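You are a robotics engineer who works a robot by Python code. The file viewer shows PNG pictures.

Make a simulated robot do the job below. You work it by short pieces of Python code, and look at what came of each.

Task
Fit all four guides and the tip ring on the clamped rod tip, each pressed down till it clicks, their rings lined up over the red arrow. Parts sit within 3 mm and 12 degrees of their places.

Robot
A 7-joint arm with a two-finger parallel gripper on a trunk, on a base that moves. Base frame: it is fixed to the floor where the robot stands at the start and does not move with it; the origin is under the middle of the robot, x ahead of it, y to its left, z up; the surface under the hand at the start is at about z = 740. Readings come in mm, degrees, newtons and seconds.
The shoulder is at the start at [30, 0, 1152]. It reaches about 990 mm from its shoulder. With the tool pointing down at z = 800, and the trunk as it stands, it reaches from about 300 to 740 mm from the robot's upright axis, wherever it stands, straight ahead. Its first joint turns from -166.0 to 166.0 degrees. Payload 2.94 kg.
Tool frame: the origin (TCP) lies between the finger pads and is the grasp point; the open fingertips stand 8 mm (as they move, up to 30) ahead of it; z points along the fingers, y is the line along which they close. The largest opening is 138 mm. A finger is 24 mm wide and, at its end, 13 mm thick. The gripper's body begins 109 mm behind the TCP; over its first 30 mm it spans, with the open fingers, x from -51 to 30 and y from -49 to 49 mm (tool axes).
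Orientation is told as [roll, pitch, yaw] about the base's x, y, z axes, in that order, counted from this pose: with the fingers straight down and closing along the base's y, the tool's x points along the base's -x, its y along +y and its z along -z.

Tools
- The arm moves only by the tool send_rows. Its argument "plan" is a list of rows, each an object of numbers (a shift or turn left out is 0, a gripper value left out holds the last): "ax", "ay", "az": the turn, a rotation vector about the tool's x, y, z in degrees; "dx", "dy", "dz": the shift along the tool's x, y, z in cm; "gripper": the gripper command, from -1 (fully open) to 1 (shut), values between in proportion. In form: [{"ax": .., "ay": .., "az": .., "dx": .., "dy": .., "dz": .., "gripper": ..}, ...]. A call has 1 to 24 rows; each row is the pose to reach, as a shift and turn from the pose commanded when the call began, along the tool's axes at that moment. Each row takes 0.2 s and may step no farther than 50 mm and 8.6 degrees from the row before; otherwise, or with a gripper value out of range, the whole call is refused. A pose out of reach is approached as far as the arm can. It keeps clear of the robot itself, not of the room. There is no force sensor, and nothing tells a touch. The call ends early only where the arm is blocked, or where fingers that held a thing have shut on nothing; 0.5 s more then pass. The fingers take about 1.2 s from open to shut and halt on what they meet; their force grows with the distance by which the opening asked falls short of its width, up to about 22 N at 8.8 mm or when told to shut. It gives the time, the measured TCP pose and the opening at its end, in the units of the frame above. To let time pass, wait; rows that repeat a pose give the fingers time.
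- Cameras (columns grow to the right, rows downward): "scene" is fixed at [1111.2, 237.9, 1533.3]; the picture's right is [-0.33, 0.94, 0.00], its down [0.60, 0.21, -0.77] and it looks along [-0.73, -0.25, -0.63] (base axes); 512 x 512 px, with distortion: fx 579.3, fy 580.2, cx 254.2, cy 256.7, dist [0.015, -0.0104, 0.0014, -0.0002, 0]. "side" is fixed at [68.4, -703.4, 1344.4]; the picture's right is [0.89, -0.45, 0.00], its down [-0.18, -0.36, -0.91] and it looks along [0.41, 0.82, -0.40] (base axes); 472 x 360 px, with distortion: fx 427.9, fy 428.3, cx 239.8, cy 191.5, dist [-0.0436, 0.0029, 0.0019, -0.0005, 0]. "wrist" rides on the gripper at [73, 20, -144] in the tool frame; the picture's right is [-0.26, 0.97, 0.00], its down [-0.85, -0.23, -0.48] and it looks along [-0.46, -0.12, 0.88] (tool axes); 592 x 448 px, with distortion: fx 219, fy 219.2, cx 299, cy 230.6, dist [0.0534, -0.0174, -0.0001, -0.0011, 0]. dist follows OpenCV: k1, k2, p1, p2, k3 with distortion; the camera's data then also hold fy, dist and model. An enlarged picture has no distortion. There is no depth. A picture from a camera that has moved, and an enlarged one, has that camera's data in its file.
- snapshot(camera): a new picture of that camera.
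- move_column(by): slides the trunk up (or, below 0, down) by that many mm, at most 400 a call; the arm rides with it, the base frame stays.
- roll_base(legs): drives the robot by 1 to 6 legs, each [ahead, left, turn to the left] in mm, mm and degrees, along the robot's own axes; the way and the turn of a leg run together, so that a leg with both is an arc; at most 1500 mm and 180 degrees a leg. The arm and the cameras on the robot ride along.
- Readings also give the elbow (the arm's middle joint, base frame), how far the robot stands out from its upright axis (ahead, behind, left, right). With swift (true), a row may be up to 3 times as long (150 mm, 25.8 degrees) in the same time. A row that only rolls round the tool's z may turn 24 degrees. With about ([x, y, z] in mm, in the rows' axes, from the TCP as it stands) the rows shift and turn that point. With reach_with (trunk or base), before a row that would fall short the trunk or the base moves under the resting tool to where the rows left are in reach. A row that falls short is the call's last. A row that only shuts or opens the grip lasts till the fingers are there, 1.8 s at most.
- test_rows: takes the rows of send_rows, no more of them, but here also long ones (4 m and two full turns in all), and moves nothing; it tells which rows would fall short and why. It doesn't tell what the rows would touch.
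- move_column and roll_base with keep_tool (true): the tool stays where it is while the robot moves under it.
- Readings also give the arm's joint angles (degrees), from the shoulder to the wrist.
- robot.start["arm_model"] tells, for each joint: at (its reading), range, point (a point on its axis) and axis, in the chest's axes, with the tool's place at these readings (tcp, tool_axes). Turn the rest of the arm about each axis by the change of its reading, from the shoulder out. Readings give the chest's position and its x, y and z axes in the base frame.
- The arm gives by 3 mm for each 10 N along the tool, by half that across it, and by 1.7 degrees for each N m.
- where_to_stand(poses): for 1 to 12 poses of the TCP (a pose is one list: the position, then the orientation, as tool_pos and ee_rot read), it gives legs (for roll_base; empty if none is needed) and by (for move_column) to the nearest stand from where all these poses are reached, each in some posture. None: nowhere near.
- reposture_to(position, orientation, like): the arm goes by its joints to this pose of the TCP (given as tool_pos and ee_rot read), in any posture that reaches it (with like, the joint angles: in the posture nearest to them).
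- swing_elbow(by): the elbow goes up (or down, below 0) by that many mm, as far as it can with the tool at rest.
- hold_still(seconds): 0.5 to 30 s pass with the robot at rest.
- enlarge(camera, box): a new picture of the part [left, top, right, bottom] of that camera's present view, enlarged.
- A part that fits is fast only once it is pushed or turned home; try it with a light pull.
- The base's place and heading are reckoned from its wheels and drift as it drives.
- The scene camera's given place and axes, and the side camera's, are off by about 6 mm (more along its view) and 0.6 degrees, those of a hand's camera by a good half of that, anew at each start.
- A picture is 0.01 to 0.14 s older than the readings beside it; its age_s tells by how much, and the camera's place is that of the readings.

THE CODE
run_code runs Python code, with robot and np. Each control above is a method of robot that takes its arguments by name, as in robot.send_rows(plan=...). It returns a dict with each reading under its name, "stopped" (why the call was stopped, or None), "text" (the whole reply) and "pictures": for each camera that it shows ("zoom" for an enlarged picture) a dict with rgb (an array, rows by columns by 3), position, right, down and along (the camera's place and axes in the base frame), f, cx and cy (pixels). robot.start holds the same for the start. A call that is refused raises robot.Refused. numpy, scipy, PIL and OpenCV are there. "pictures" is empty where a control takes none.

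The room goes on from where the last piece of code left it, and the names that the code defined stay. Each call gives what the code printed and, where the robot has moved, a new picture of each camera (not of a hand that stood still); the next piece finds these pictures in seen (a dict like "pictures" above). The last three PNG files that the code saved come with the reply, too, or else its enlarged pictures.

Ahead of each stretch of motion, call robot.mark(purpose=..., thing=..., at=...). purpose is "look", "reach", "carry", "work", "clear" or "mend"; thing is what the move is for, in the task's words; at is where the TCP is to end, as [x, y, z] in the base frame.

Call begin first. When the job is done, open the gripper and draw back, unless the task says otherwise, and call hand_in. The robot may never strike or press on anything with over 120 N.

Request:
begin()

```text
The code runs in /workdir/runs/start0.
t: 0.0
tool_pos: [447.9, 58.1, 1222.3]
ee_rot: [0.0, 0.0, -0.1]
width: 137.8
joint angles: [-15.3, 5.8, -8.1, 91.9, 0.9, 82.3, 7.1]
elbow: [98.2, 12.7, 1508.0]
trunk travel left (down, up): [-373.0, 81.0]
robot x, y, heading: [2.5, 1.5, 0.2]
stands out: [499.0, 283.0, 283.0, 283.0]
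chest position: [0.6, 0.7, 1152.2]
chest axes: [[1.0, 0.0, 0.0], [0.0, 1.0, 0.0], [0.0, 0.0, 1.0]]
at 0 s; pictures: scene, wrist, side
```

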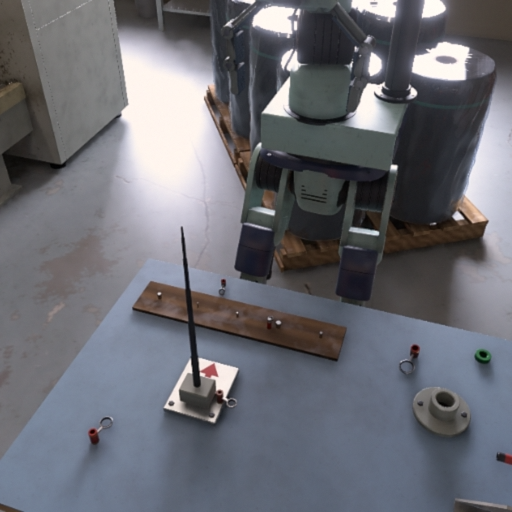

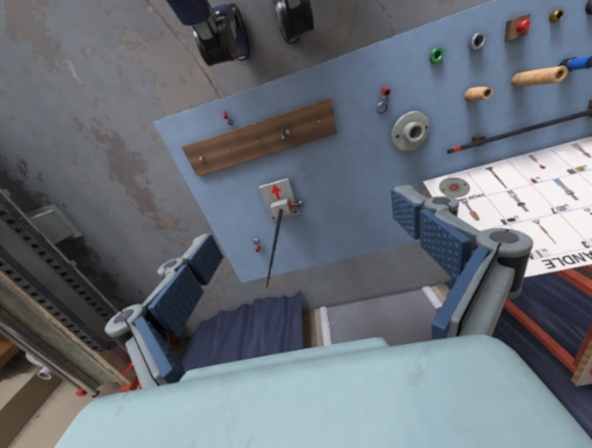

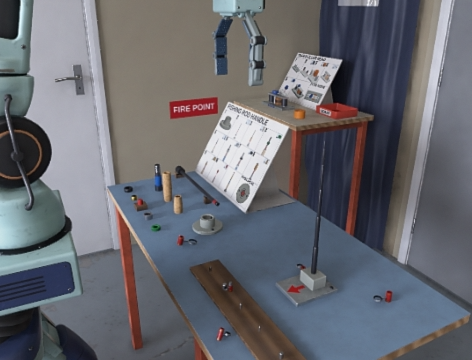

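```python
import numpy as np, cv2
from PIL import Image
print(robot.start.keys())
for k,v in robot.start.items():
    if k not in('pictures',): print(k, v)
for c,p in robot.start['pictures'].items():
    print(c, {k:(v if k!='rgb' else v.shape) for k,v in p.items()})
r=robot.enlarge(camera='scene', box=[130,215,300,430])
print(r['text'])
print({k:(v if k!='rgb' else v.shape) for k,v in r['pictures']['zoom'].items()})
r=robot.enlarge(camera='side', box=[160,200,420,360])
r=robot.enlarge(camera='wrist', box=[170,70,430,300])
```

```text
dict_keys(['stopped', 'text', 't', 'tool_pos', 'ee_rot', 'width', 'joint angles', 'elbow', 'trunk travel left (down, up)', 'robot x, y, heading', 'stands out', 'chest position', 'chest axes', 'pictures', 'arm_model'])
stopped None
text t: 0.0
tool_pos: [447.9, 58.1, 1222.3]
ee_rot: [0.0, 0.0, -0.1]
width: 137.8
joint angles: [-15.3, 5.8, -8.1, 91.9, 0.9, 82.3, 7.1]
elbow: [98.2, 12.7, 1508.0]
trunk travel left (down, up): [-373.0, 81.0]
robot x, y, heading: [2.5, 1.5, 0.2]
stands out: [499.0, 283.0, 283.0, 283.0]
chest position: [0.6, 0.7, 1152.2]
chest axes: [[1.0, 0.0, 0.0], [0.0, 1.0, 0.0], [0.0, 0.0, 1.0]]
t 0.0
tool_pos [447.9, 58.1, 1222.3]
ee_rot [0.0, 0.0, -0.1]
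width 137.8
joint angles [-15.3, 5.8, -8.1, 91.9, 0.9, 82.3, 7.1]
elbow [98.2, 12.7, 1508.0]
trunk travel left (down, up) [-373.0, 81.0]
robot x, y, heading [2.5, 1.5, 0.2]
stands out [499.0, 283.0, 283.0, 283.0]
chest position [0.6, 0.7, 1152.2]
chest axes [[1.0, 0.0, 0.0], [0.0, 1.0, 0.0], [0.0, 0.0, 1.0]]
arm_model {'at': [-15.28, 5.82, -8.1, 91.92, 0.87, 82.31, 7.07], 'range': [[-164.0, 164.0], [-84.0, 118.0], [-147.0, 147.0], [2.0, 147.0], [-164.0, 164.0], [-115.0, 115.0], [-172.0, 172.0]], 'point': [[30.0, 0.0, -140.0], [30.0, 0.0, 0.0], [40.6, 2.9, 107.4], [99.0, 13.8, 354.7], [213.6, 28.6, 373.6], [447.7, 57.8, 341.8], [447.7, 57.8, 271.8]], 'axis': [[0.0, 0.0, -1.0], [-0.2635, 0.9647, 0.0], [0.0979, 0.0267, 0.9948], [-0.1256, 0.992, -0.0143], [0.9834, 0.1225, -0.1338], [-0.1236, 0.9923, 0.0007], [0.0001, 0.0007, -1.0]], 'slides': [False, False, False, False, False, False, False], 'tcp': [447.7, 58.0, 69.8], 'tool_axes': [[-1.0, -0.0006, -0.0001], [-0.0006, 1.0, 0.0007], [0.0001, 0.0007, -1.0]]}
scene {'position': array([1111.2,  237.9, 1533.3]), 'right': array([-0.3298,  0.944 ,  0.    ]), 'down': array([ 0.5993,  0.2094, -0.7727]), 'along': array([-0.7294, -0.2549, -0.6348]), 'f': 579.3, 'cx': 254.2, 'cy': 256.7, 'fy': 580.2, 'dist': array([ 0.015 , -0.0104,  0.0014, -0.0002,  0.    ]), 'model': 'radial', 'age_s': 0.115, 'rgb': (512, 512, 3)}
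wrist {'position': array([ 375.2,   77.2, 1364.8]), 'right': array([0.2628, 0.9648, 0.0016]), 'down': array([ 0.8483, -0.2319,  0.4762]), 'along': array([ 0.4598, -0.1238, -0.8794]), 'f': 219.0, 'cx': 299.0, 'cy': 230.6, 'fy': 219.2, 'dist': array([ 0.0534, -0.0174, -0.0001, -0.0011,  0.    ]), 'model': 'radial', 'age_s': 0.115, 'rgb': (448, 592, 3)}
side {'position': array([  68.4, -703.4, 1344.4]), 'right': array([ 0.8944, -0.4473,  0.    ]), 'down': array([-0.1807, -0.3613, -0.9148]), 'along': array([ 0.4092,  0.8181, -0.404 ]), 'f': 427.9, 'cx': 239.8, 'cy': 191.5, 'fy': 428.3, 'dist': array([-0.0436,  0.0029,  0.0019, -0.0005,  0.    ]), 'model': 'radial', 'age_s': 0.119, 'rgb': (360, 472, 3)}
2.39 times; it has an f, cx and cy of its own
{'position': array([1111.2,  237.9, 1533.3]), 'right': array([-0.3298,  0.944 ,  0.    ]), 'down': array([ 0.5993,  0.2094, -0.7727]), 'along': array([-0.7294, -0.2549, -0.6348]), 'f': 1384.2, 'cx': 349.5, 'cy': 99.5, 'age_s': 0.115, 'rgb': (512, 512, 3)}
at 0 s; pictures: 002_zoom.png, 003_zoom.png, 004_zoom.png
```

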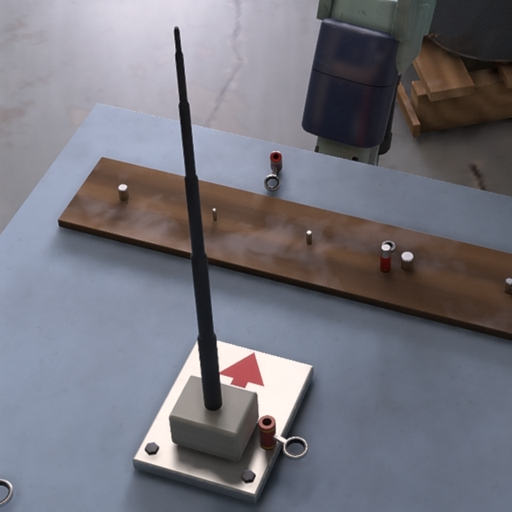

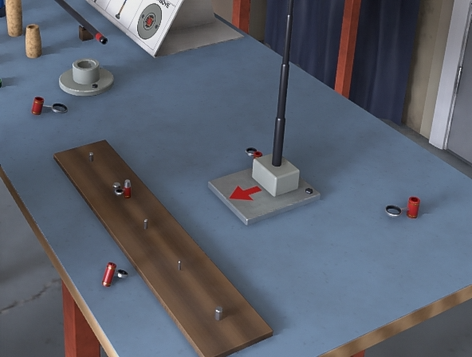

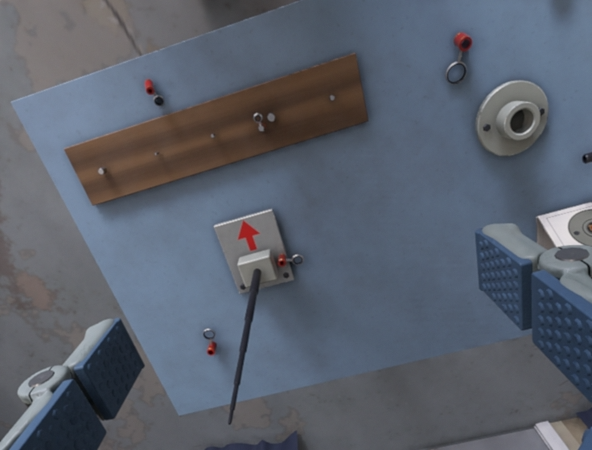

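```python
def zoom(cam, c, half):
    H,W = robot.start['pictures'][cam]['rgb'].shape[:2]
    hx=half; hy=half*H/W
    r=robot.enlarge(camera=cam, box=[int(round(c[0]-hx)),int(round(c[1]-hy)),int(round(c[0]+hx)),int(round(c[1]+hy))])
    return r['pictures']['zoom']
def sheet(ims, cols, name):
    h=max(i.shape[0] for i in ims); w=max(i.shape[1] for i in ims)
    rows=(len(ims)+cols-1)//cols
    S=np.zeros((rows*h,cols*w,3),np.uint8)
    for k,i in enumerate(ims):
        S[(k//cols)*h:(k//cols)*h+i.shape[0],(k%cols)*w:(k%cols)*w+i.shape[1]]=i
    Image.fromarray(S).save(name)
loc={'A':{'scene':(223,286),'side':(223,334),'wrist':(227,118)},
     'B':{'scene':(272,323),'side':(228,286),'wrist':(285,134)},
     'C':{'scene':(410,358),'side':(186,241),'wrist':(384,99)},
     'D':{'scene':(225,399),'side':(301,267),'wrist':(296,204)},
     'E':{'scene':(100,430),'side':(383,297),'wrist':(256,244)}}
Z={}
for k,v in loc.items():
    for cam,c in v.items():
        Z[k,cam]=zoom(cam,c,{'scene':32,'side':28,'wrist':30}[cam])
for cam in ['scene','side','wrist']:
    sheet([Z[k,cam]['rgb'] for k in 'ABCDE'],3,f'{cam}_parts.png')
    print([Z[k,cam]['f'] for k in 'ABCDE'])
```

```text
[4633.6, 4639.4, 4639.4, 4639.4, 4645.4]
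[3589.2, 3600.4, 3594.8, 3589.2, 3528.4]
[2194.3, 2175.9, 2203.3, 2154.9, 2147.2]
at 0 s; pictures: scene_parts.png, side_parts.png, wrist_parts.png
```

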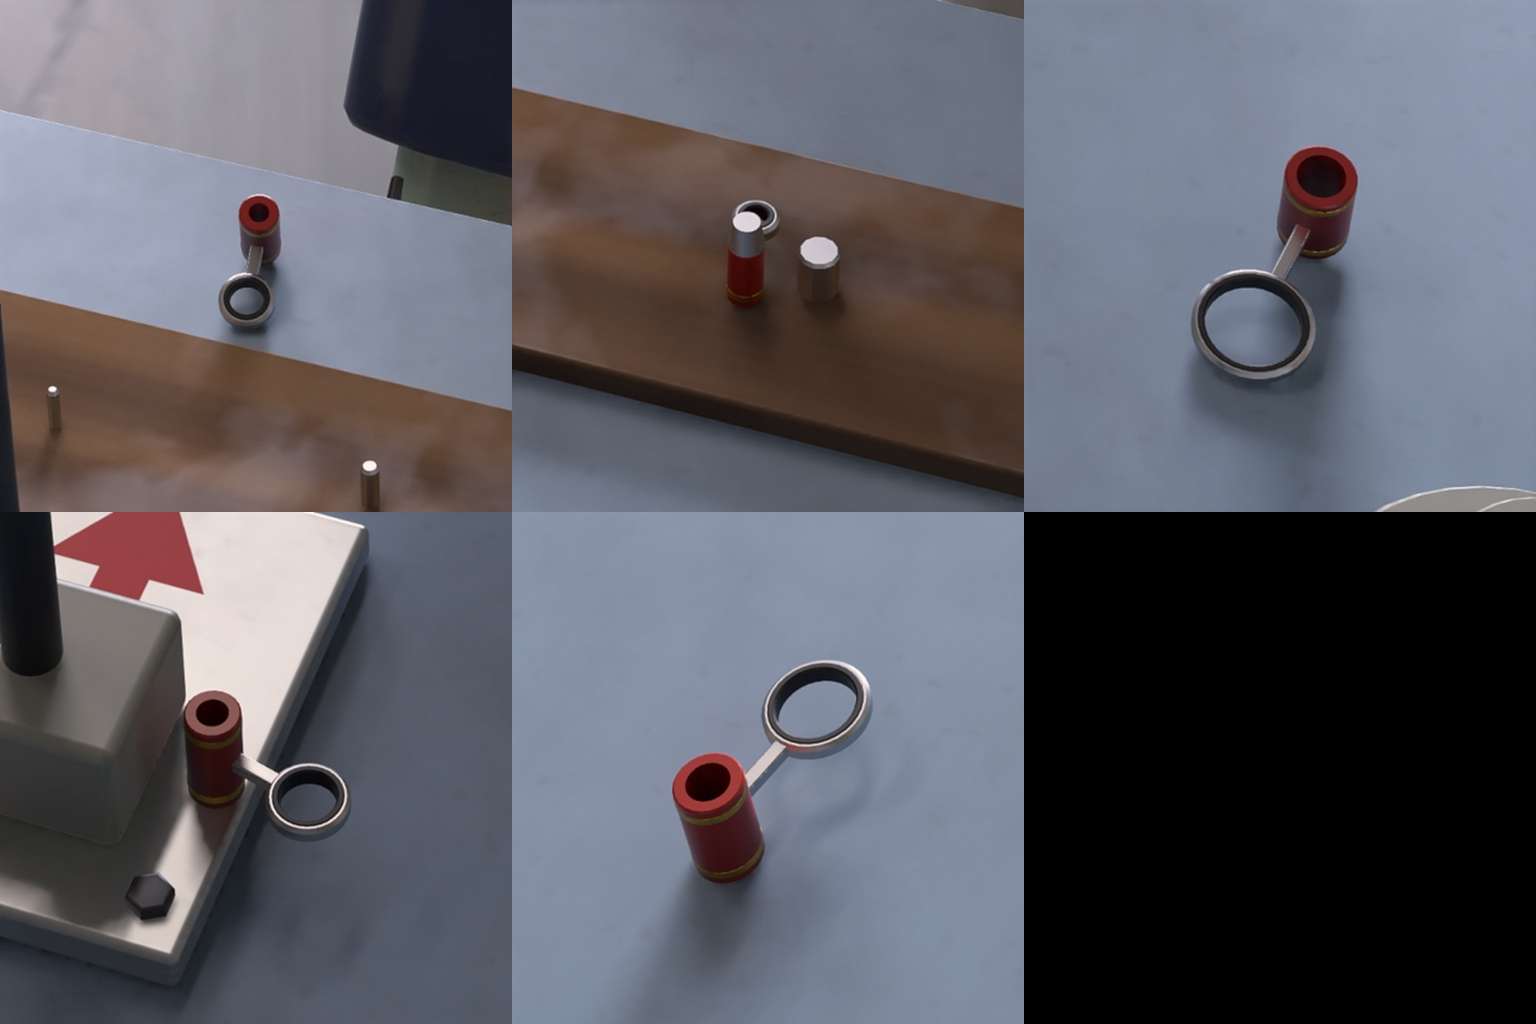

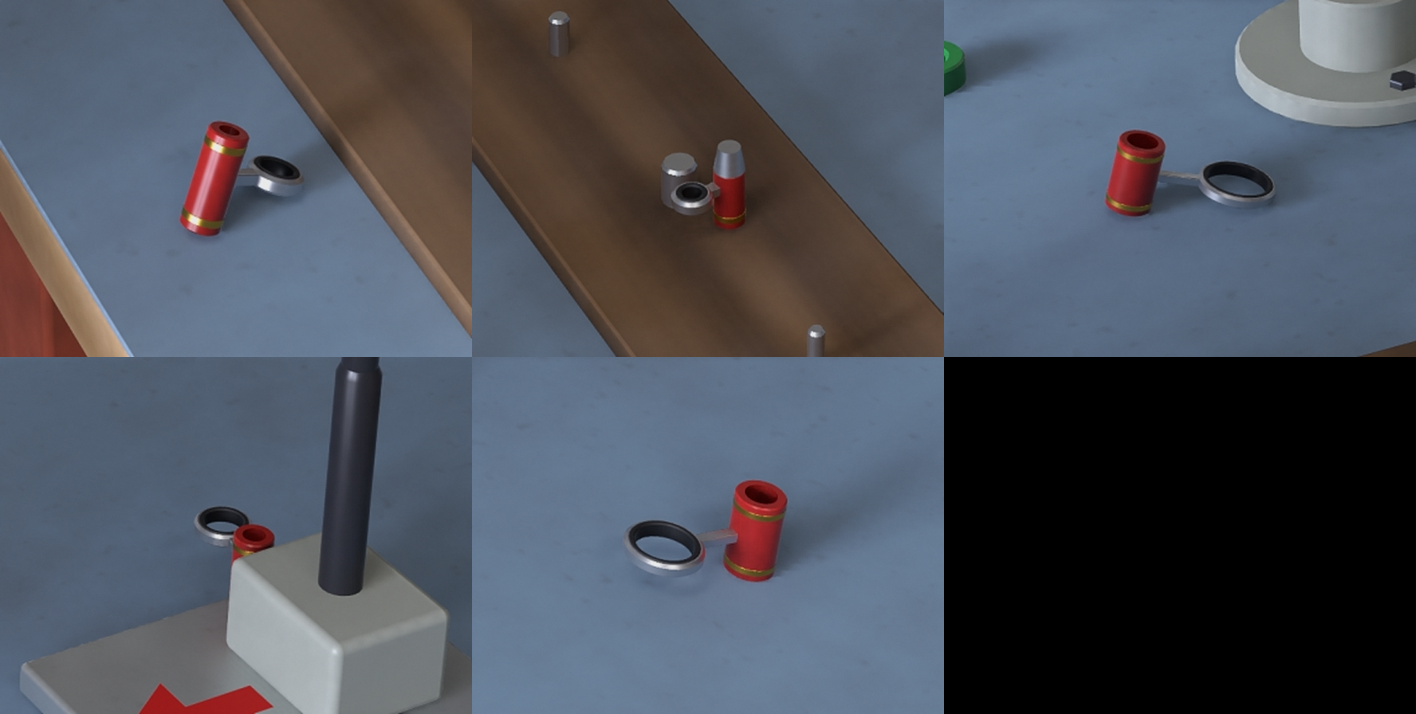

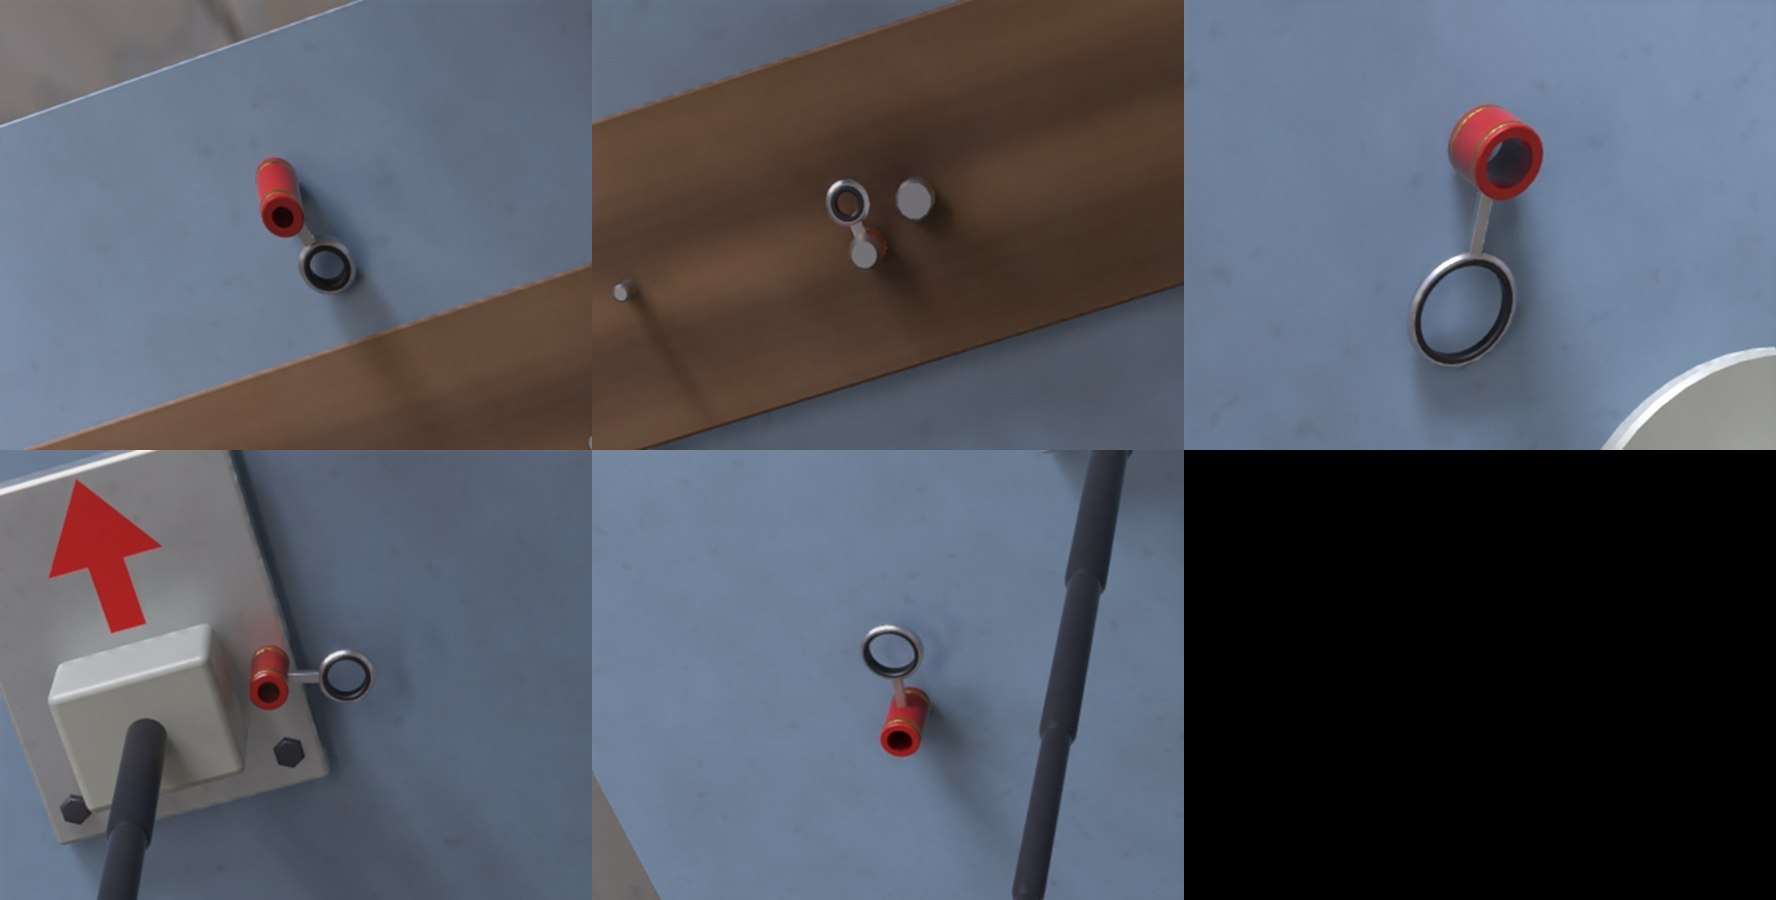

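```python
rl={'scene':[(184,245),(188,295),(193,345),(200,385)],'side':[(324,150),(322,185),(319,220),(316,255),(305,285)],'wrist':[(269,275),(275,235),(279,200)]}
R={}
for cam,cs in rl.items():
    R[cam]=[zoom(cam,c,{'scene':42,'side':36,'wrist':36}[cam]) for c in cs]
    sheet([z['rgb'] for z in R[cam]],{'scene':2,'side':3,'wrist':3}[cam],f'{cam}_rod.png')
```

```text
at 0 s; pictures: scene_rod.png, side_rod.png, wrist_rod.png
```

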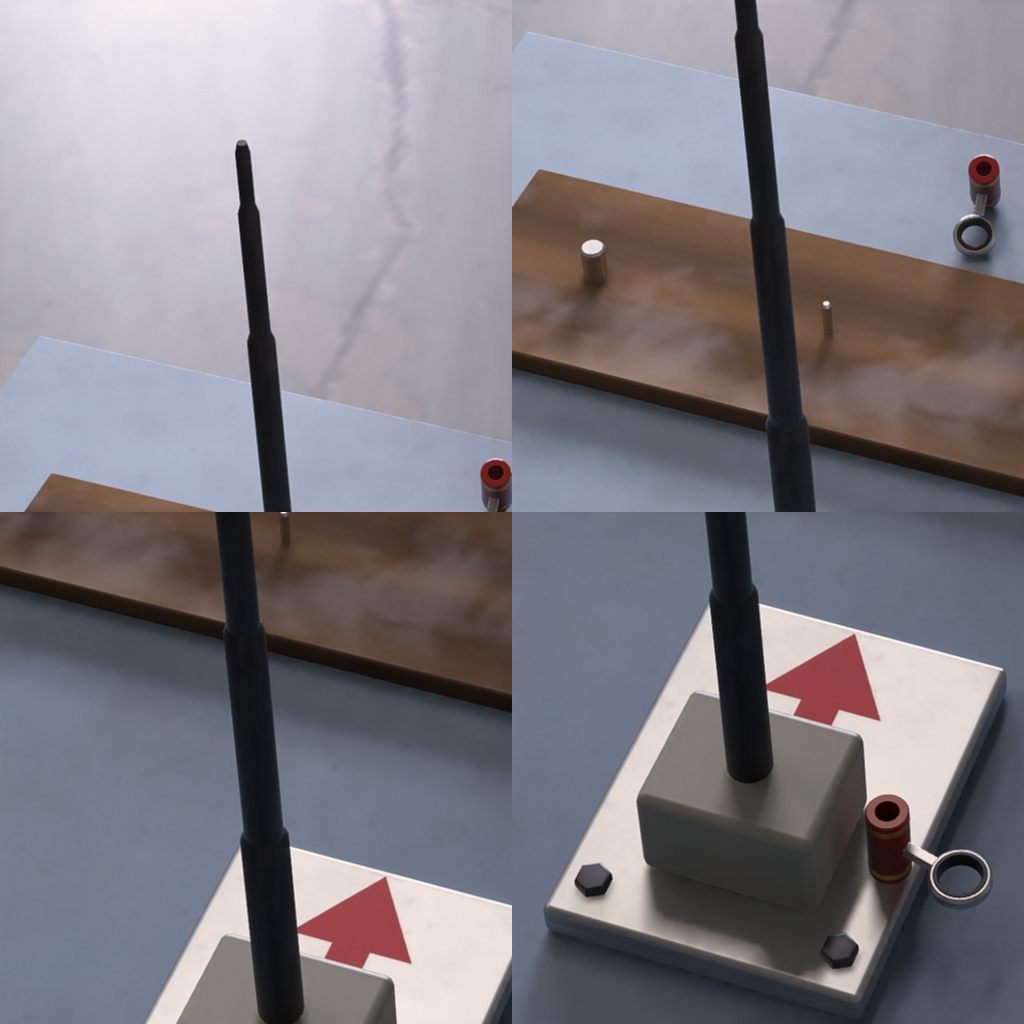

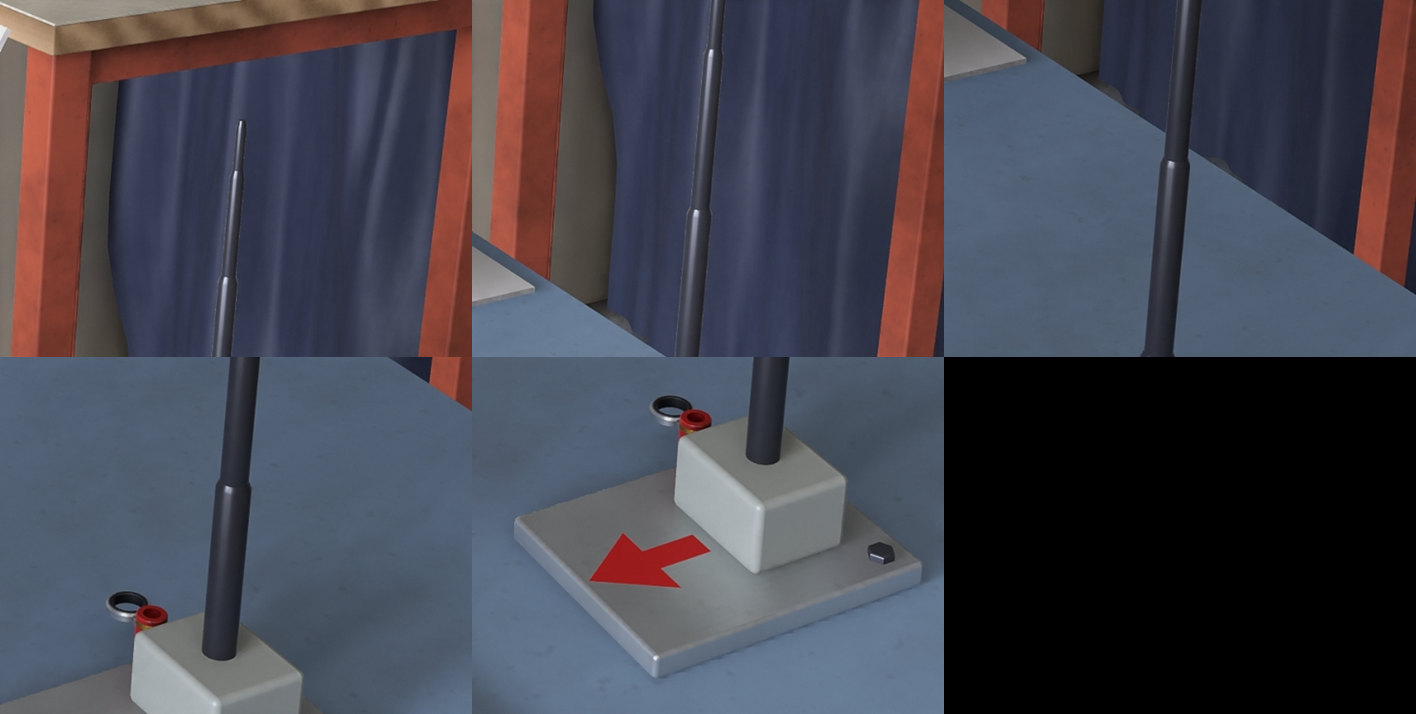

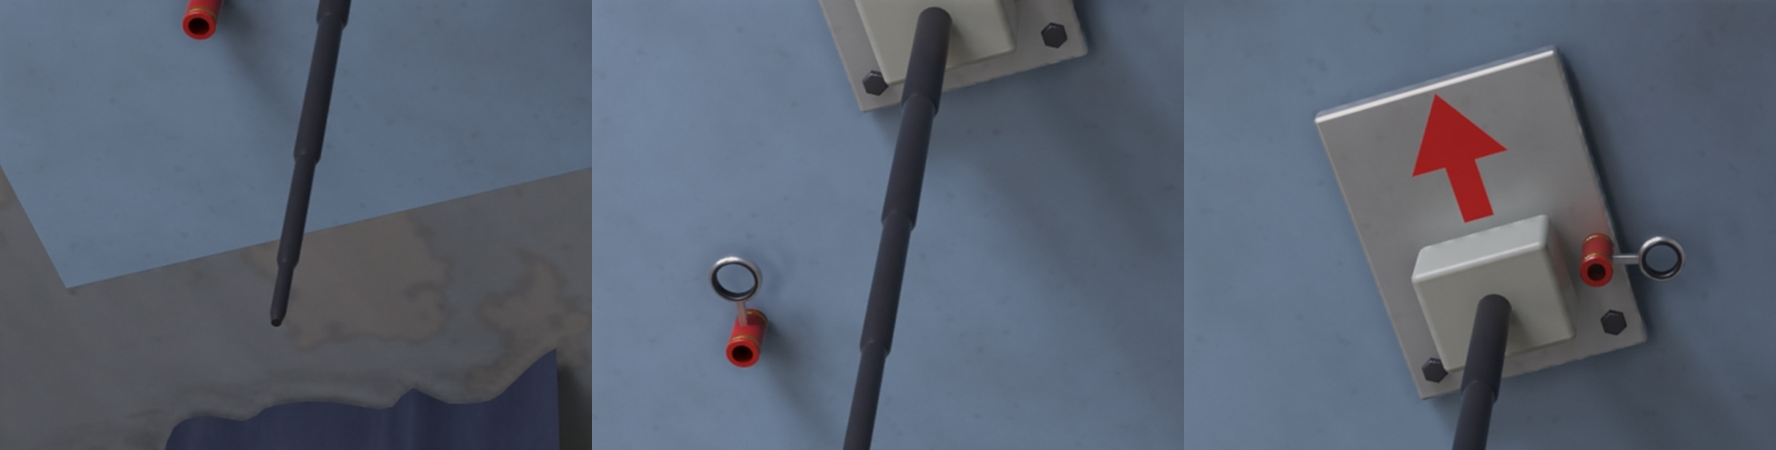

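```python
from scipy.optimize import least_squares
from scipy.spatial.transform import Rotation as Rot
R0=np.diag([-1.,1,-1])
def toolR(rpy): return Rot.from_euler('xyz',rpy,degrees=True).as_matrix()@R0
def rpy_of(Rm): return Rot.from_matrix(Rm@R0.T).as_euler('xyz',degrees=True)
def camR(p):
    M=np.array([p['right'],p['down'],p['along']]).T
    u,s,vt=np.linalg.svd(M); return u@vt
CAL={'scene':np.zeros(6),'side':np.zeros(6),'wrist':np.zeros(6)}
def campose(cam,p,cal=None):
    c=(cal or CAL)[cam]; M=camR(p)
    return np.array(p['position'])+M@c[:3], M@Rot.from_rotvec(np.radians(c[3:6])).as_matrix()
def proj(cam,p,X,cal=None):
    o,M=campose(cam,p,cal); q=(np.atleast_2d(X)-o)@M
    x=q[:,0]/q[:,2]; y=q[:,1]/q[:,2]
    if 'dist' in p:
        k1,k2,p1,p2,k3=p['dist']; r2=x*x+y*y; g=1+k1*r2+k2*r2**2+k3*r2**3
        x,y=x*g+2*p1*x*y+p2*(r2+2*x*x), y*g+p1*(r2+2*y*y)+2*p2*x*y
    return np.stack([p['cx']+p['f']*x,p['cy']+p.get('fy',p['f'])*y],1)
def ray(cam,p,uv,cal=None):
    o,M=campose(cam,p,cal); d=M@np.array([(uv[0]-p['cx'])/p['f'],(uv[1]-p['cy'])/p.get('fy',p['f']),1]); return o,d/np.linalg.norm(d)
def tri(obs,cal=None):
    A=np.zeros((3,3));b=np.zeros(3)
    for cam,p,uv in obs:
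        o,d=ray(cam,p,uv,cal); P=np.eye(3)-np.outer(d,d); A+=P; b+=P@o
    return np.linalg.solve(A,b)
def onz(cam,p,uv,z):
    o,d=ray(cam,p,uv); return o+d*(z-o[2])/d[2]
OBS={}
def add(n,cam,p,uv): OBS.setdefault(n,[]).append((cam,p,np.array(uv,float)))
for n,k,a,b,c in [('At','A',(259,212),(229,130),(283,216)),('Ar','A',(246,298),(276,170),(327,266)),
 ('Bt','B',(235,220),(257,146),(272,253)),('peg','B',(307,250),(207,161),(322,200)),('Br','B',(245,215),(220,193),(255,202)),
 ('Ct','C',(297,175),(198,140),(326,161)),('Cr','C',(229,321),(293,180),(279,309)),
 ('Dt','D',(212,200),(254,177),(268,241)),('Dr','D',(307,285),(223,164),(346,226)),
 ('Et','E',(196,269),(289,136),(308,290)),('Er','E',(305,191),(192,185),(300,201))]:
    add(n,'scene',Z[k,'scene'],a); add(n,'side',Z[k,'side'],b); add(n,'wrist',Z[k,'wrist'],c)
add('top','scene',R['scene'][0],(241.5,143)); add('top','side',R['side'][0],(241.5,121.5)); add('top','wrist',R['wrist'][0],(275,322))
add('atip','scene',R['scene'][3],(343,121)); add('atip','side',R['side'][4],(117,223)); add('atip','wrist',R['wrist'][2],(252,94))
add('a+','scene',R['scene'][3],(368,208)); add('a+','side',R['side'][4],(151,176)); add('a+','wrist',R['wrist'][2],(323,150))
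add('a-','side',R['side'][4],(209,230)); add('a-','wrist',R['wrist'][2],(228,177))
add('bolt-','scene',R['scene'][3],(81,366)); add('bolt-','side',R['side'][4],(409,193)); add('bolt-','wrist',R['wrist'][2],(250,371))
add('bolt+','scene',R['scene'][3],(328,437)); add('bolt+','wrist',R['wrist'][2],(429,323))
def bundle(extra=None,verbose=True):
    names=list(OBS); X0=np.array([tri(OBS[n]) for n in names])
    def unpack(v): return {'scene':v[:6],'side':v[6:12],'wrist':v[12:18]}, dict(zip(names,v[18:].reshape(-1,3)))
    def res(v):
        cal,P=unpack(v); r=[]
        for n in names:
            for cam,p,uv in OBS[n]:
                d=np.linalg.norm(P[n]-p['position']); s=np.hypot(1.0,(0.25 if cam=='wrist' else 0.05)*p['f']/d)
                r+=list((proj(cam,p,P[n],cal)[0]-uv)/s)
        r+=list(v[:6]/[5,5,8,.5,.5,.5])+list(v[6:12]/[5,5,8,.5,.5,.5])+list(v[12:18]/[2.5,2.5,3,.3,.3,.3])
        if extra: r+=list(extra(cal,P))
        return np.array(r)
    s=least_squares(res,np.r_[CAL['scene'],CAL['side'],CAL['wrist'],X0.ravel()])
    cal,P=unpack(s.x); CAL.update(cal)
    if verbose:
        cov=np.linalg.inv(s.jac.T@s.jac); sd=np.sqrt(np.diag(cov))
        print('cost',s.cost,len(s.fun)-len(s.x)); 
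        for i,c in enumerate(cal): print(c,cal[c].round(2),sd[6*i:6*i+6].round(2))
        for i,n in enumerate(names): print(n,P[n].round(1),sd[18+3*i:21+3*i].round(1),[tuple((proj(c,p,P[n])[0]-uv).round(1)) for c,p,uv in OBS[n]] if verbose>1 else '')
    return P
np.set_printoptions(suppress=True,linewidth=200,legacy='1.25')
ex=lambda cal,P:[(P['atip'][2]-P['a+'][2])/.1,(P['atip'][2]-P['a-'][2])/.1,(P['bolt+'][2]-P['bolt-'][2])/.1]
P=bundle(ex,2)
for k in 'ABCDE':
    d=P[k+'r']-P[k+'t']; print(k,d.round(1),np.degrees(np.arctan2(d[1],d[0])).round(1),np.hypot(*d[:2]).round(1))
```

```text
cost 6.972393840122406 50
scene [-2.06  3.39 -2.67 -0.66  0.05 -0.12] [3.12 3.55 5.28 0.19 0.18 0.2 ]
side [ 1.54 -2.52  4.62  0.26  0.33 -0.17] [3.23 3.62 5.56 0.19 0.19 0.2 ]
wrist [-0.57 -1.19 -1.1   0.11 -0.   -0.07] [2.22 2.19 2.48 0.21 0.19 0.18]
At [341.6 -95.9 764.1] [3.2 3.2 4.3] [(0.3, -0.1), (0.1, 0.1), (-0.2, 0.2)]
Ar [354.1 -95.  746.5] [3.2 3.2 4.4] [(0.5, 0.0), (0.1, 0.1), (-0.5, 0.3)]
Bt [417.2  23.6 772.7] [3.2 3.  4.2] [(-0.0, 0.1), (-0.3, -0.0), (-0.1, 0.3)]
peg [409.4  38.6 760.6] [3.2 3.1 4.3] [(0.1, -0.2), (0.3, 0.2), (0.3, 0.0)]
Br [405.4  22.3 762.3] [3.2 3.  4.3] [(-0.6, 0.1), (-0.7, -0.1), (0.5, 0.2)]
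Ct [392.8 281.4 765.5] [3.3 3.5 4.5] [(-0.0, -0.0), (0.1, 0.0), (0.1, -0.1)]
Cr [421.9 274.  747. ] [3.4 3.5 4.6] [(-0.0, 0.0), (-0.2, -0.0), (0.0, 0.2)]
Dt [597.7  -0.6 774.6] [3.4 3.1 4.2] [(0.2, -0.1), (0.2, 0.1), (0.1, 0.1)]
Dr [603.3  21.6 764.1] [3.4 3.1 4.3] [(0.8, -0.3), (0.9, 0.5), (-0.3, 0.4)]
Et [ 721.9 -157.7  764.8] [3.8 3.4 4.3] [(-0.2, 0.1), (-0.1, -0.1), (-0.0, -0.3)]
Er [ 694.4 -152.3  754.3] [3.7 3.4 4.4] [(-0.2, 0.2), (-0.7, 0.1), (-0.4, 0.8)]
top [ 599.6  -38.4 1095.1] [2.7 2.5 2.7] [(-0.0, 0.1), (-0.0, -0.2), (-0.1, -0.2)]
atip [528.4 -39.2 751.1] [3.3 3.1 4.3] [(-0.2, 0.8), (-0.2, -0.2), (-0.5, -1.0)]
a+ [554.2 -21.2 751.1] [3.3 3.1 4.3] [(-0.5, 0.0), (-0.0, -0.8), (0.0, -0.7)]
a- [554.9 -56.7 751.1] [3.4 3.1 4.3] [(0.3, -0.2), (-0.1, -0.5)]
bolt- [628.6 -72.5 752.7] [3.5 3.2 4.3] [(0.1, -0.2), (0.4, 0.3), (0.6, -0.1)]
bolt+ [627.3  -2.7 752.7] [3.5 3.1 4.3] [(-0.3, -0.2), (0.6, -0.1)]
A [ 12.5   0.9 -17.6] 4.3 12.5
B [-11.8  -1.4 -10.4] -173.3 11.9
C [ 29.1  -7.4 -18.5] -14.3 30.0
D [  5.5  22.2 -10.5] 76.0 22.9
E [-27.5   5.4 -10.4] 168.9 28.0
at 0 s; pictures: none, as the robot has not moved
```

```python
from PIL import ImageDraw
from scipy.ndimage import map_coordinates
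def rect(cam,p,c,w,z0,z1,s=10,axis=np.array([0,0,1.])):
    o,M=campose(cam,p); v=np.array(c)-o; u=np.cross(v,axis); u/=np.linalg.norm(u)
    us=np.arange(-w,w,1/s); zs=np.arange(z1,z0,-1/s)
    X=np.array(c)[None,None]+us[None,:,None]*u+zs[:,None,None]*axis
    uv=proj(cam,p,X.reshape(-1,3)).reshape(len(zs),len(us),2).astype(np.float32)
    return cv2.remap(p['rgb'],uv[...,0],uv[...,1],cv2.INTER_CUBIC),us,zs,u
rod=P['top'].copy()
def edges(im,us):
    g=im.astype(float); d=np.linalg.norm(np.gradient(cv2.GaussianBlur(g,(0,0),1.5),axis=1),axis=2)
    return d
for cam in ['scene','side']:
  for zi,p in enumerate(R[cam][:4]):
    im,us,zs,u=rect(cam,p,[rod[0],rod[1],0],12,770,1100)
    out=[]
    for z in np.arange(1094,780,-4):
        i=np.argmin(abs(zs-z)); row=im[i-3:i+4].astype(float).mean(0)
        if (row.sum(1)<1).any(): continue
        g=row[:,2] if cam=='side' else row.sum(1)
        d=np.gradient(g); n=len(us)//2
        l=np.argmin(d[:n-10]); r=n+10+np.argmax(d[n+10:])
        out.append((z,round(us[r]-us[l],1),round((us[r]+us[l])/2,1)))
    print(cam,zi,out)
ims=[]
for k in 'CEDAB':
    for cam in ['scene','side']:
        im,us,zs,u=rect(cam,Z[k,cam],P[k+'t'],15,-35,8,s=10)
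        im=Image.fromarray(im); d=ImageDraw.Draw(im)
        for x in range(0,300,50): d.line([(x,0),(x,8)],fill='yellow'); d.line([(x,420),(x,430)],fill='yellow')
        for y in range(30,430,50): d.line([(0,y),(8,y)],fill='yellow')
        ims.append(np.array(im))
sheet(ims[0::2]+ims[1::2],5,'rect.png')
```

```text
scene 0 [(1094, 2.6, -0.0), (1090, 3.1, -0.1), (1086, 3.1, -0.1), (1082, 3.1, -0.1), (1078, 4.0, -0.1), (1074, 4.5, -0.1), (1070, 4.5, -0.1), (1066, 4.5, -0.1), (1062, 4.5, -0.1), (1058, 4.5, -0.1), (1054, 4.5, -0.1), (1050, 4.5, -0.1), (1046, 4.5, -0.1), (1042, 6.0, -0.0), (1038, 6.1, -0.1), (1034, 6.1, -0.1), (1030, 6.1, -0.1), (1026, 6.1, -0.1), (1022, 6.0, -0.0), (1018, 6.1, -0.1), (1014, 6.1, -0.1), (1010, 6.1, -0.1), (1006, 6.1, -0.1), (1002, 6.1, -0.1), (998, 6.1, -0.1), (994, 6.1, -0.1)]
scene 1 [(1050, 4.6, -0.0), (1046, 4.5, 0.0), (1042, 6.1, -0.1), (1038, 6.0, -0.0), (1034, 6.0, -0.0), (1030, 6.0, -0.0), (1026, 6.1, -0.1), (1022, 6.0, -0.0), (1018, 6.0, -0.0), (1014, 6.0, -0.0), (1010, 6.0, -0.0), (1006, 6.0, -0.0), (1002, 6.0, -0.0), (998, 6.1, 0.0), (994, 6.0, -0.0), (990, 6.2, -0.0), (986, 7.8, -0.0), (982, 7.8, -0.0), (978, 7.8, -0.0), (974, 7.8, -0.0), (970, 7.7, -0.1), (966, 7.7, -0.1), (962, 7.7, -0.1), (958, 7.8, -0.0), (954, 7.8, -0.0), (950, 7.7, 0.0), (946, 7.7, 0.0), (942, 7.7, 0.0), (938, 7.8, -0.0), (934, 7.8, -0.0), (930, 7.8, -0.0), (926, 7.7, 0.0), (922, 9.5, 0.1), (918, 15.9, 3.0), (914, 9.6, -0.1), (910, 9.8, -0.0), (906, 9.8, -0.0), (902, 9.8, -0.0), (898, 9.8, -0.0), (894, 9.8, -0.0)]
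scene 2 [(958, 7.8, -0.0), (954, 7.8, -0.0), (950, 7.7, 0.0), (946, 7.6, -0.0), (942, 7.6, -0.0), (938, 7.7, 0.0), (934, 7.8, -0.0), (930, 7.8, -0.0), (926, 7.7, 0.0), (922, 9.3, 0.1), (918, 9.5, -0.2), (914, 9.6, -0.1), (910, 9.8, -0.0), (906, 9.8, -0.0), (902, 9.8, -0.0), (898, 9.8, -0.0), (894, 9.8, -0.0), (890, 9.8, -0.0), (886, 9.8, -0.0), (882, 9.8, -0.0), (878, 9.8, -0.0), (874, 9.8, -0.0), (870, 9.8, -0.0), (866, 9.8, -0.0), (862, 9.8, -0.0), (858, 9.8, -0.0), (854, 9.8, -0.0), (850, 11.2, -0.0), (846, 12.1, 0.0), (842, 12.2, -0.0), (838, 12.2, -0.0), (834, 12.1, -0.1), (830, 12.1, -0.1), (826, 12.1, -0.1), (822, 12.0, -0.0), (818, 12.1, 0.0), (814, 12.2, -0.0), (810, 12.2, -0.0), (806, 12.2, -0.0), (802, 12.2, -0.0), (798, 12.2, -0.0), (794, 12.2, -0.0), (790, 12.2, -0.0), (786, 12.2, -0.0), (782, 12.2, -0.0)]
scene 3 [(874, 9.8, -0.0), (870, 9.8, -0.0), (866, 9.8, -0.0), (862, 9.8, -0.0), (858, 9.8, -0.0), (854, 9.8, -0.0), (850, 11.2, -0.0), (846, 12.2, -0.0), (842, 12.2, -0.0), (838, 12.1, -0.1), (834, 12.1, -0.1), (830, 12.1, -0.1), (826, 12.1, -0.1), (822, 12.0, -0.0), (818, 12.1, -0.1), (814, 12.1, -0.1), (810, 12.1, -0.1), (806, 12.2, -0.0), (802, 12.2, -0.0), (798, 12.2, -0.0), (794, 12.2, -0.0), (790, 12.2, -0.0), (786, 12.2, -0.0), (782, 12.2, -0.0)]
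side 0 [(1094, 2.6, 0.1), (1090, 2.9, 0.0), (1086, 2.9, 0.0), (1082, 2.9, 0.0), (1078, 3.6, 0.1), (1074, 4.2, 0.1), (1070, 4.1, 0.0), (1066, 4.2, 0.1), (1062, 4.2, 0.1), (1058, 4.1, 0.0), (1054, 4.2, 0.1), (1050, 4.1, 0.1), (1046, 4.2, 0.1), (1042, 5.6, 0.1), (1038, 5.6, 0.1), (1034, 5.8, -0.0), (1030, 5.8, -0.0), (1026, 5.7, 0.0), (1022, 5.7, 0.0), (1018, 5.8, -0.0)]
side 1 [(1058, 4.2, 0.1), (1054, 4.2, 0.1), (1050, 4.2, 0.2), (1046, 4.2, 0.2), (1042, 5.6, 0.1), (1038, 5.6, 0.2), (1034, 5.7, 0.1), (1030, 5.8, 0.1), (1026, 5.8, 0.1), (1022, 5.7, 0.1), (1018, 5.8, 0.1), (1014, 5.8, 0.1), (1010, 5.7, 0.0), (1006, 5.8, 0.1), (1002, 5.7, 0.1), (998, 5.7, 0.1), (994, 5.7, 0.1), (990, 5.8, 0.1), (986, 7.4, 0.2), (982, 7.5, 0.1), (978, 7.3, 0.1), (974, 7.3, 0.1), (970, 7.5, 0.2), (966, 7.4, 0.2), (962, 7.3, 0.1), (958, 7.3, 0.1), (954, 7.6, 0.2), (950, 7.5, 0.1), (946, 7.4, 0.1), (942, 7.4, 0.1), (938, 15.6, -3.9)]
side 2 [(978, 7.4, -0.0), (974, 7.4, -0.0), (970, 7.5, 0.0), (966, 7.5, 0.0), (962, 7.5, 0.0), (958, 7.6, -0.0), (954, 7.6, -0.0), (950, 7.4, -0.0), (946, 7.3, 0.0), (942, 7.5, 0.0), (938, 15.4, -3.9), (934, 7.6, -0.0), (930, 7.7, -0.1), (926, 7.7, -0.1), (922, 9.7, -0.1), (918, 9.8, -0.0), (914, 9.8, -0.0), (910, 9.8, -0.0), (906, 9.9, -0.1), (902, 9.9, -0.1), (898, 9.9, -0.1), (894, 9.9, -0.1), (890, 9.9, -0.1), (886, 9.8, -0.0), (882, 9.7, -0.1), (878, 9.7, -0.1), (874, 9.7, -0.1), (870, 9.7, -0.1), (866, 9.7, -0.1), (862, 9.8, -0.1), (858, 9.6, -0.0), (854, 9.7, -0.1), (850, 10.7, -0.1)]
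side 3 [(894, 9.7, 0.0), (890, 9.8, -0.0), (886, 9.8, -0.0), (882, 9.7, -0.1), (878, 9.9, 0.0), (874, 9.8, 0.1), (870, 9.9, 0.0), (866, 9.8, 0.1), (862, 9.7, 0.0), (858, 9.8, -0.0), (854, 9.8, -0.0), (850, 10.6, -0.0), (846, 12.1, 0.0), (842, 12.3, 0.0), (838, 12.3, 0.0), (834, 12.3, 0.0), (830, 12.3, -0.1), (826, 12.1, 0.0), (822, 12.2, -0.0), (818, 12.2, -0.0), (814, 12.2, -0.0), (810, 12.1, -0.1), (806, 12.0, -0.0), (802, 12.1, 0.0), (798, 12.2, -0.0), (794, 12.2, -0.0), (790, 12.1, -0.1), (786, 12.1, -0.1), (782, 12.0, -0.0)]
at 0 s; pictures: rect.png
```

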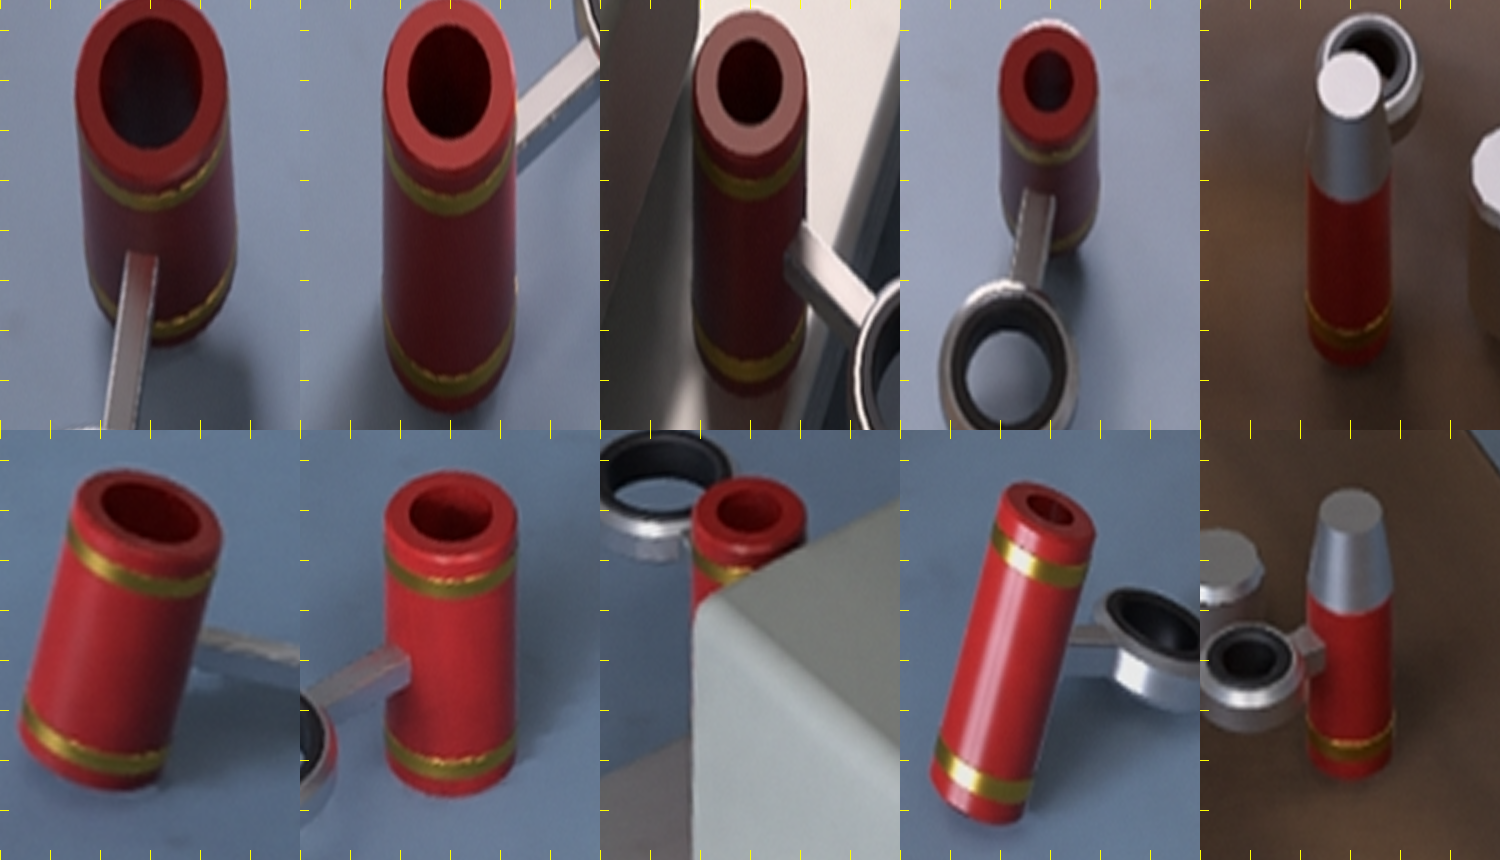

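```python
g1=robot.enlarge(camera='side',box=[175,0,305,100])['pictures']['zoom']
g2=robot.enlarge(camera='wrist',box=[370,170,540,300])['pictures']['zoom']
g3=robot.enlarge(camera='wrist',box=[90,220,260,350])['pictures']['zoom']
g4=robot.enlarge(camera='side',box=[180,90,320,220])['pictures']['zoom']
g5=robot.enlarge(camera='scene',box=[340,300,512,472])['pictures']['zoom']
Image.fromarray(cv2.resize(g1['rgb'],None,fx=2,fy=2,interpolation=cv2.INTER_CUBIC)).save('g1.png')
sheet([g2['rgb'],g3['rgb'],g4['rgb'],g5['rgb']],2,'g2.png')
# block corners, flange
for uv in [(181,181),(352,224),(306,335),(126,288)]:
    print(onz('scene',R['scene'][3],uv,781).round(1))
print(tri([('side',R['side'][4],(288,148)),('wrist',R['wrist'][2],(231,277)),('scene',R['scene'][3],(183,182))]))
S0=robot.start['pictures']
print('flange',tri([('scene',S0['scene'],(446,398)),('side',S0['side'],(207,217))]))
for uv in [(148,259),(0,465),(512,330)]: print('table',onz('scene',S0['scene'],uv,741).round(0))
for uv in [(150,282),(133,307),(337,359),(347,328)]: print('board',onz('scene',S0['scene'],uv,749).round(0))
```

```text
[583.9 -61.6 781. ]
[582.  -13.2 781. ]
[618.6 -11.  781. ]
[620.5 -60.7 781. ]
[582.13696949 -61.50939322 778.98577547]
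flange [492.46980596 340.06932268 776.11763556]
table [ 309. -281.  741.]
table [ 806. -269.  741.]
table [267. 447. 741.]
board [ 379. -239.  749.]
board [ 453. -237.  749.]
board [448. 158. 749.]
board [371. 159. 749.]
at 0 s; pictures: g1.png, g2.png
```

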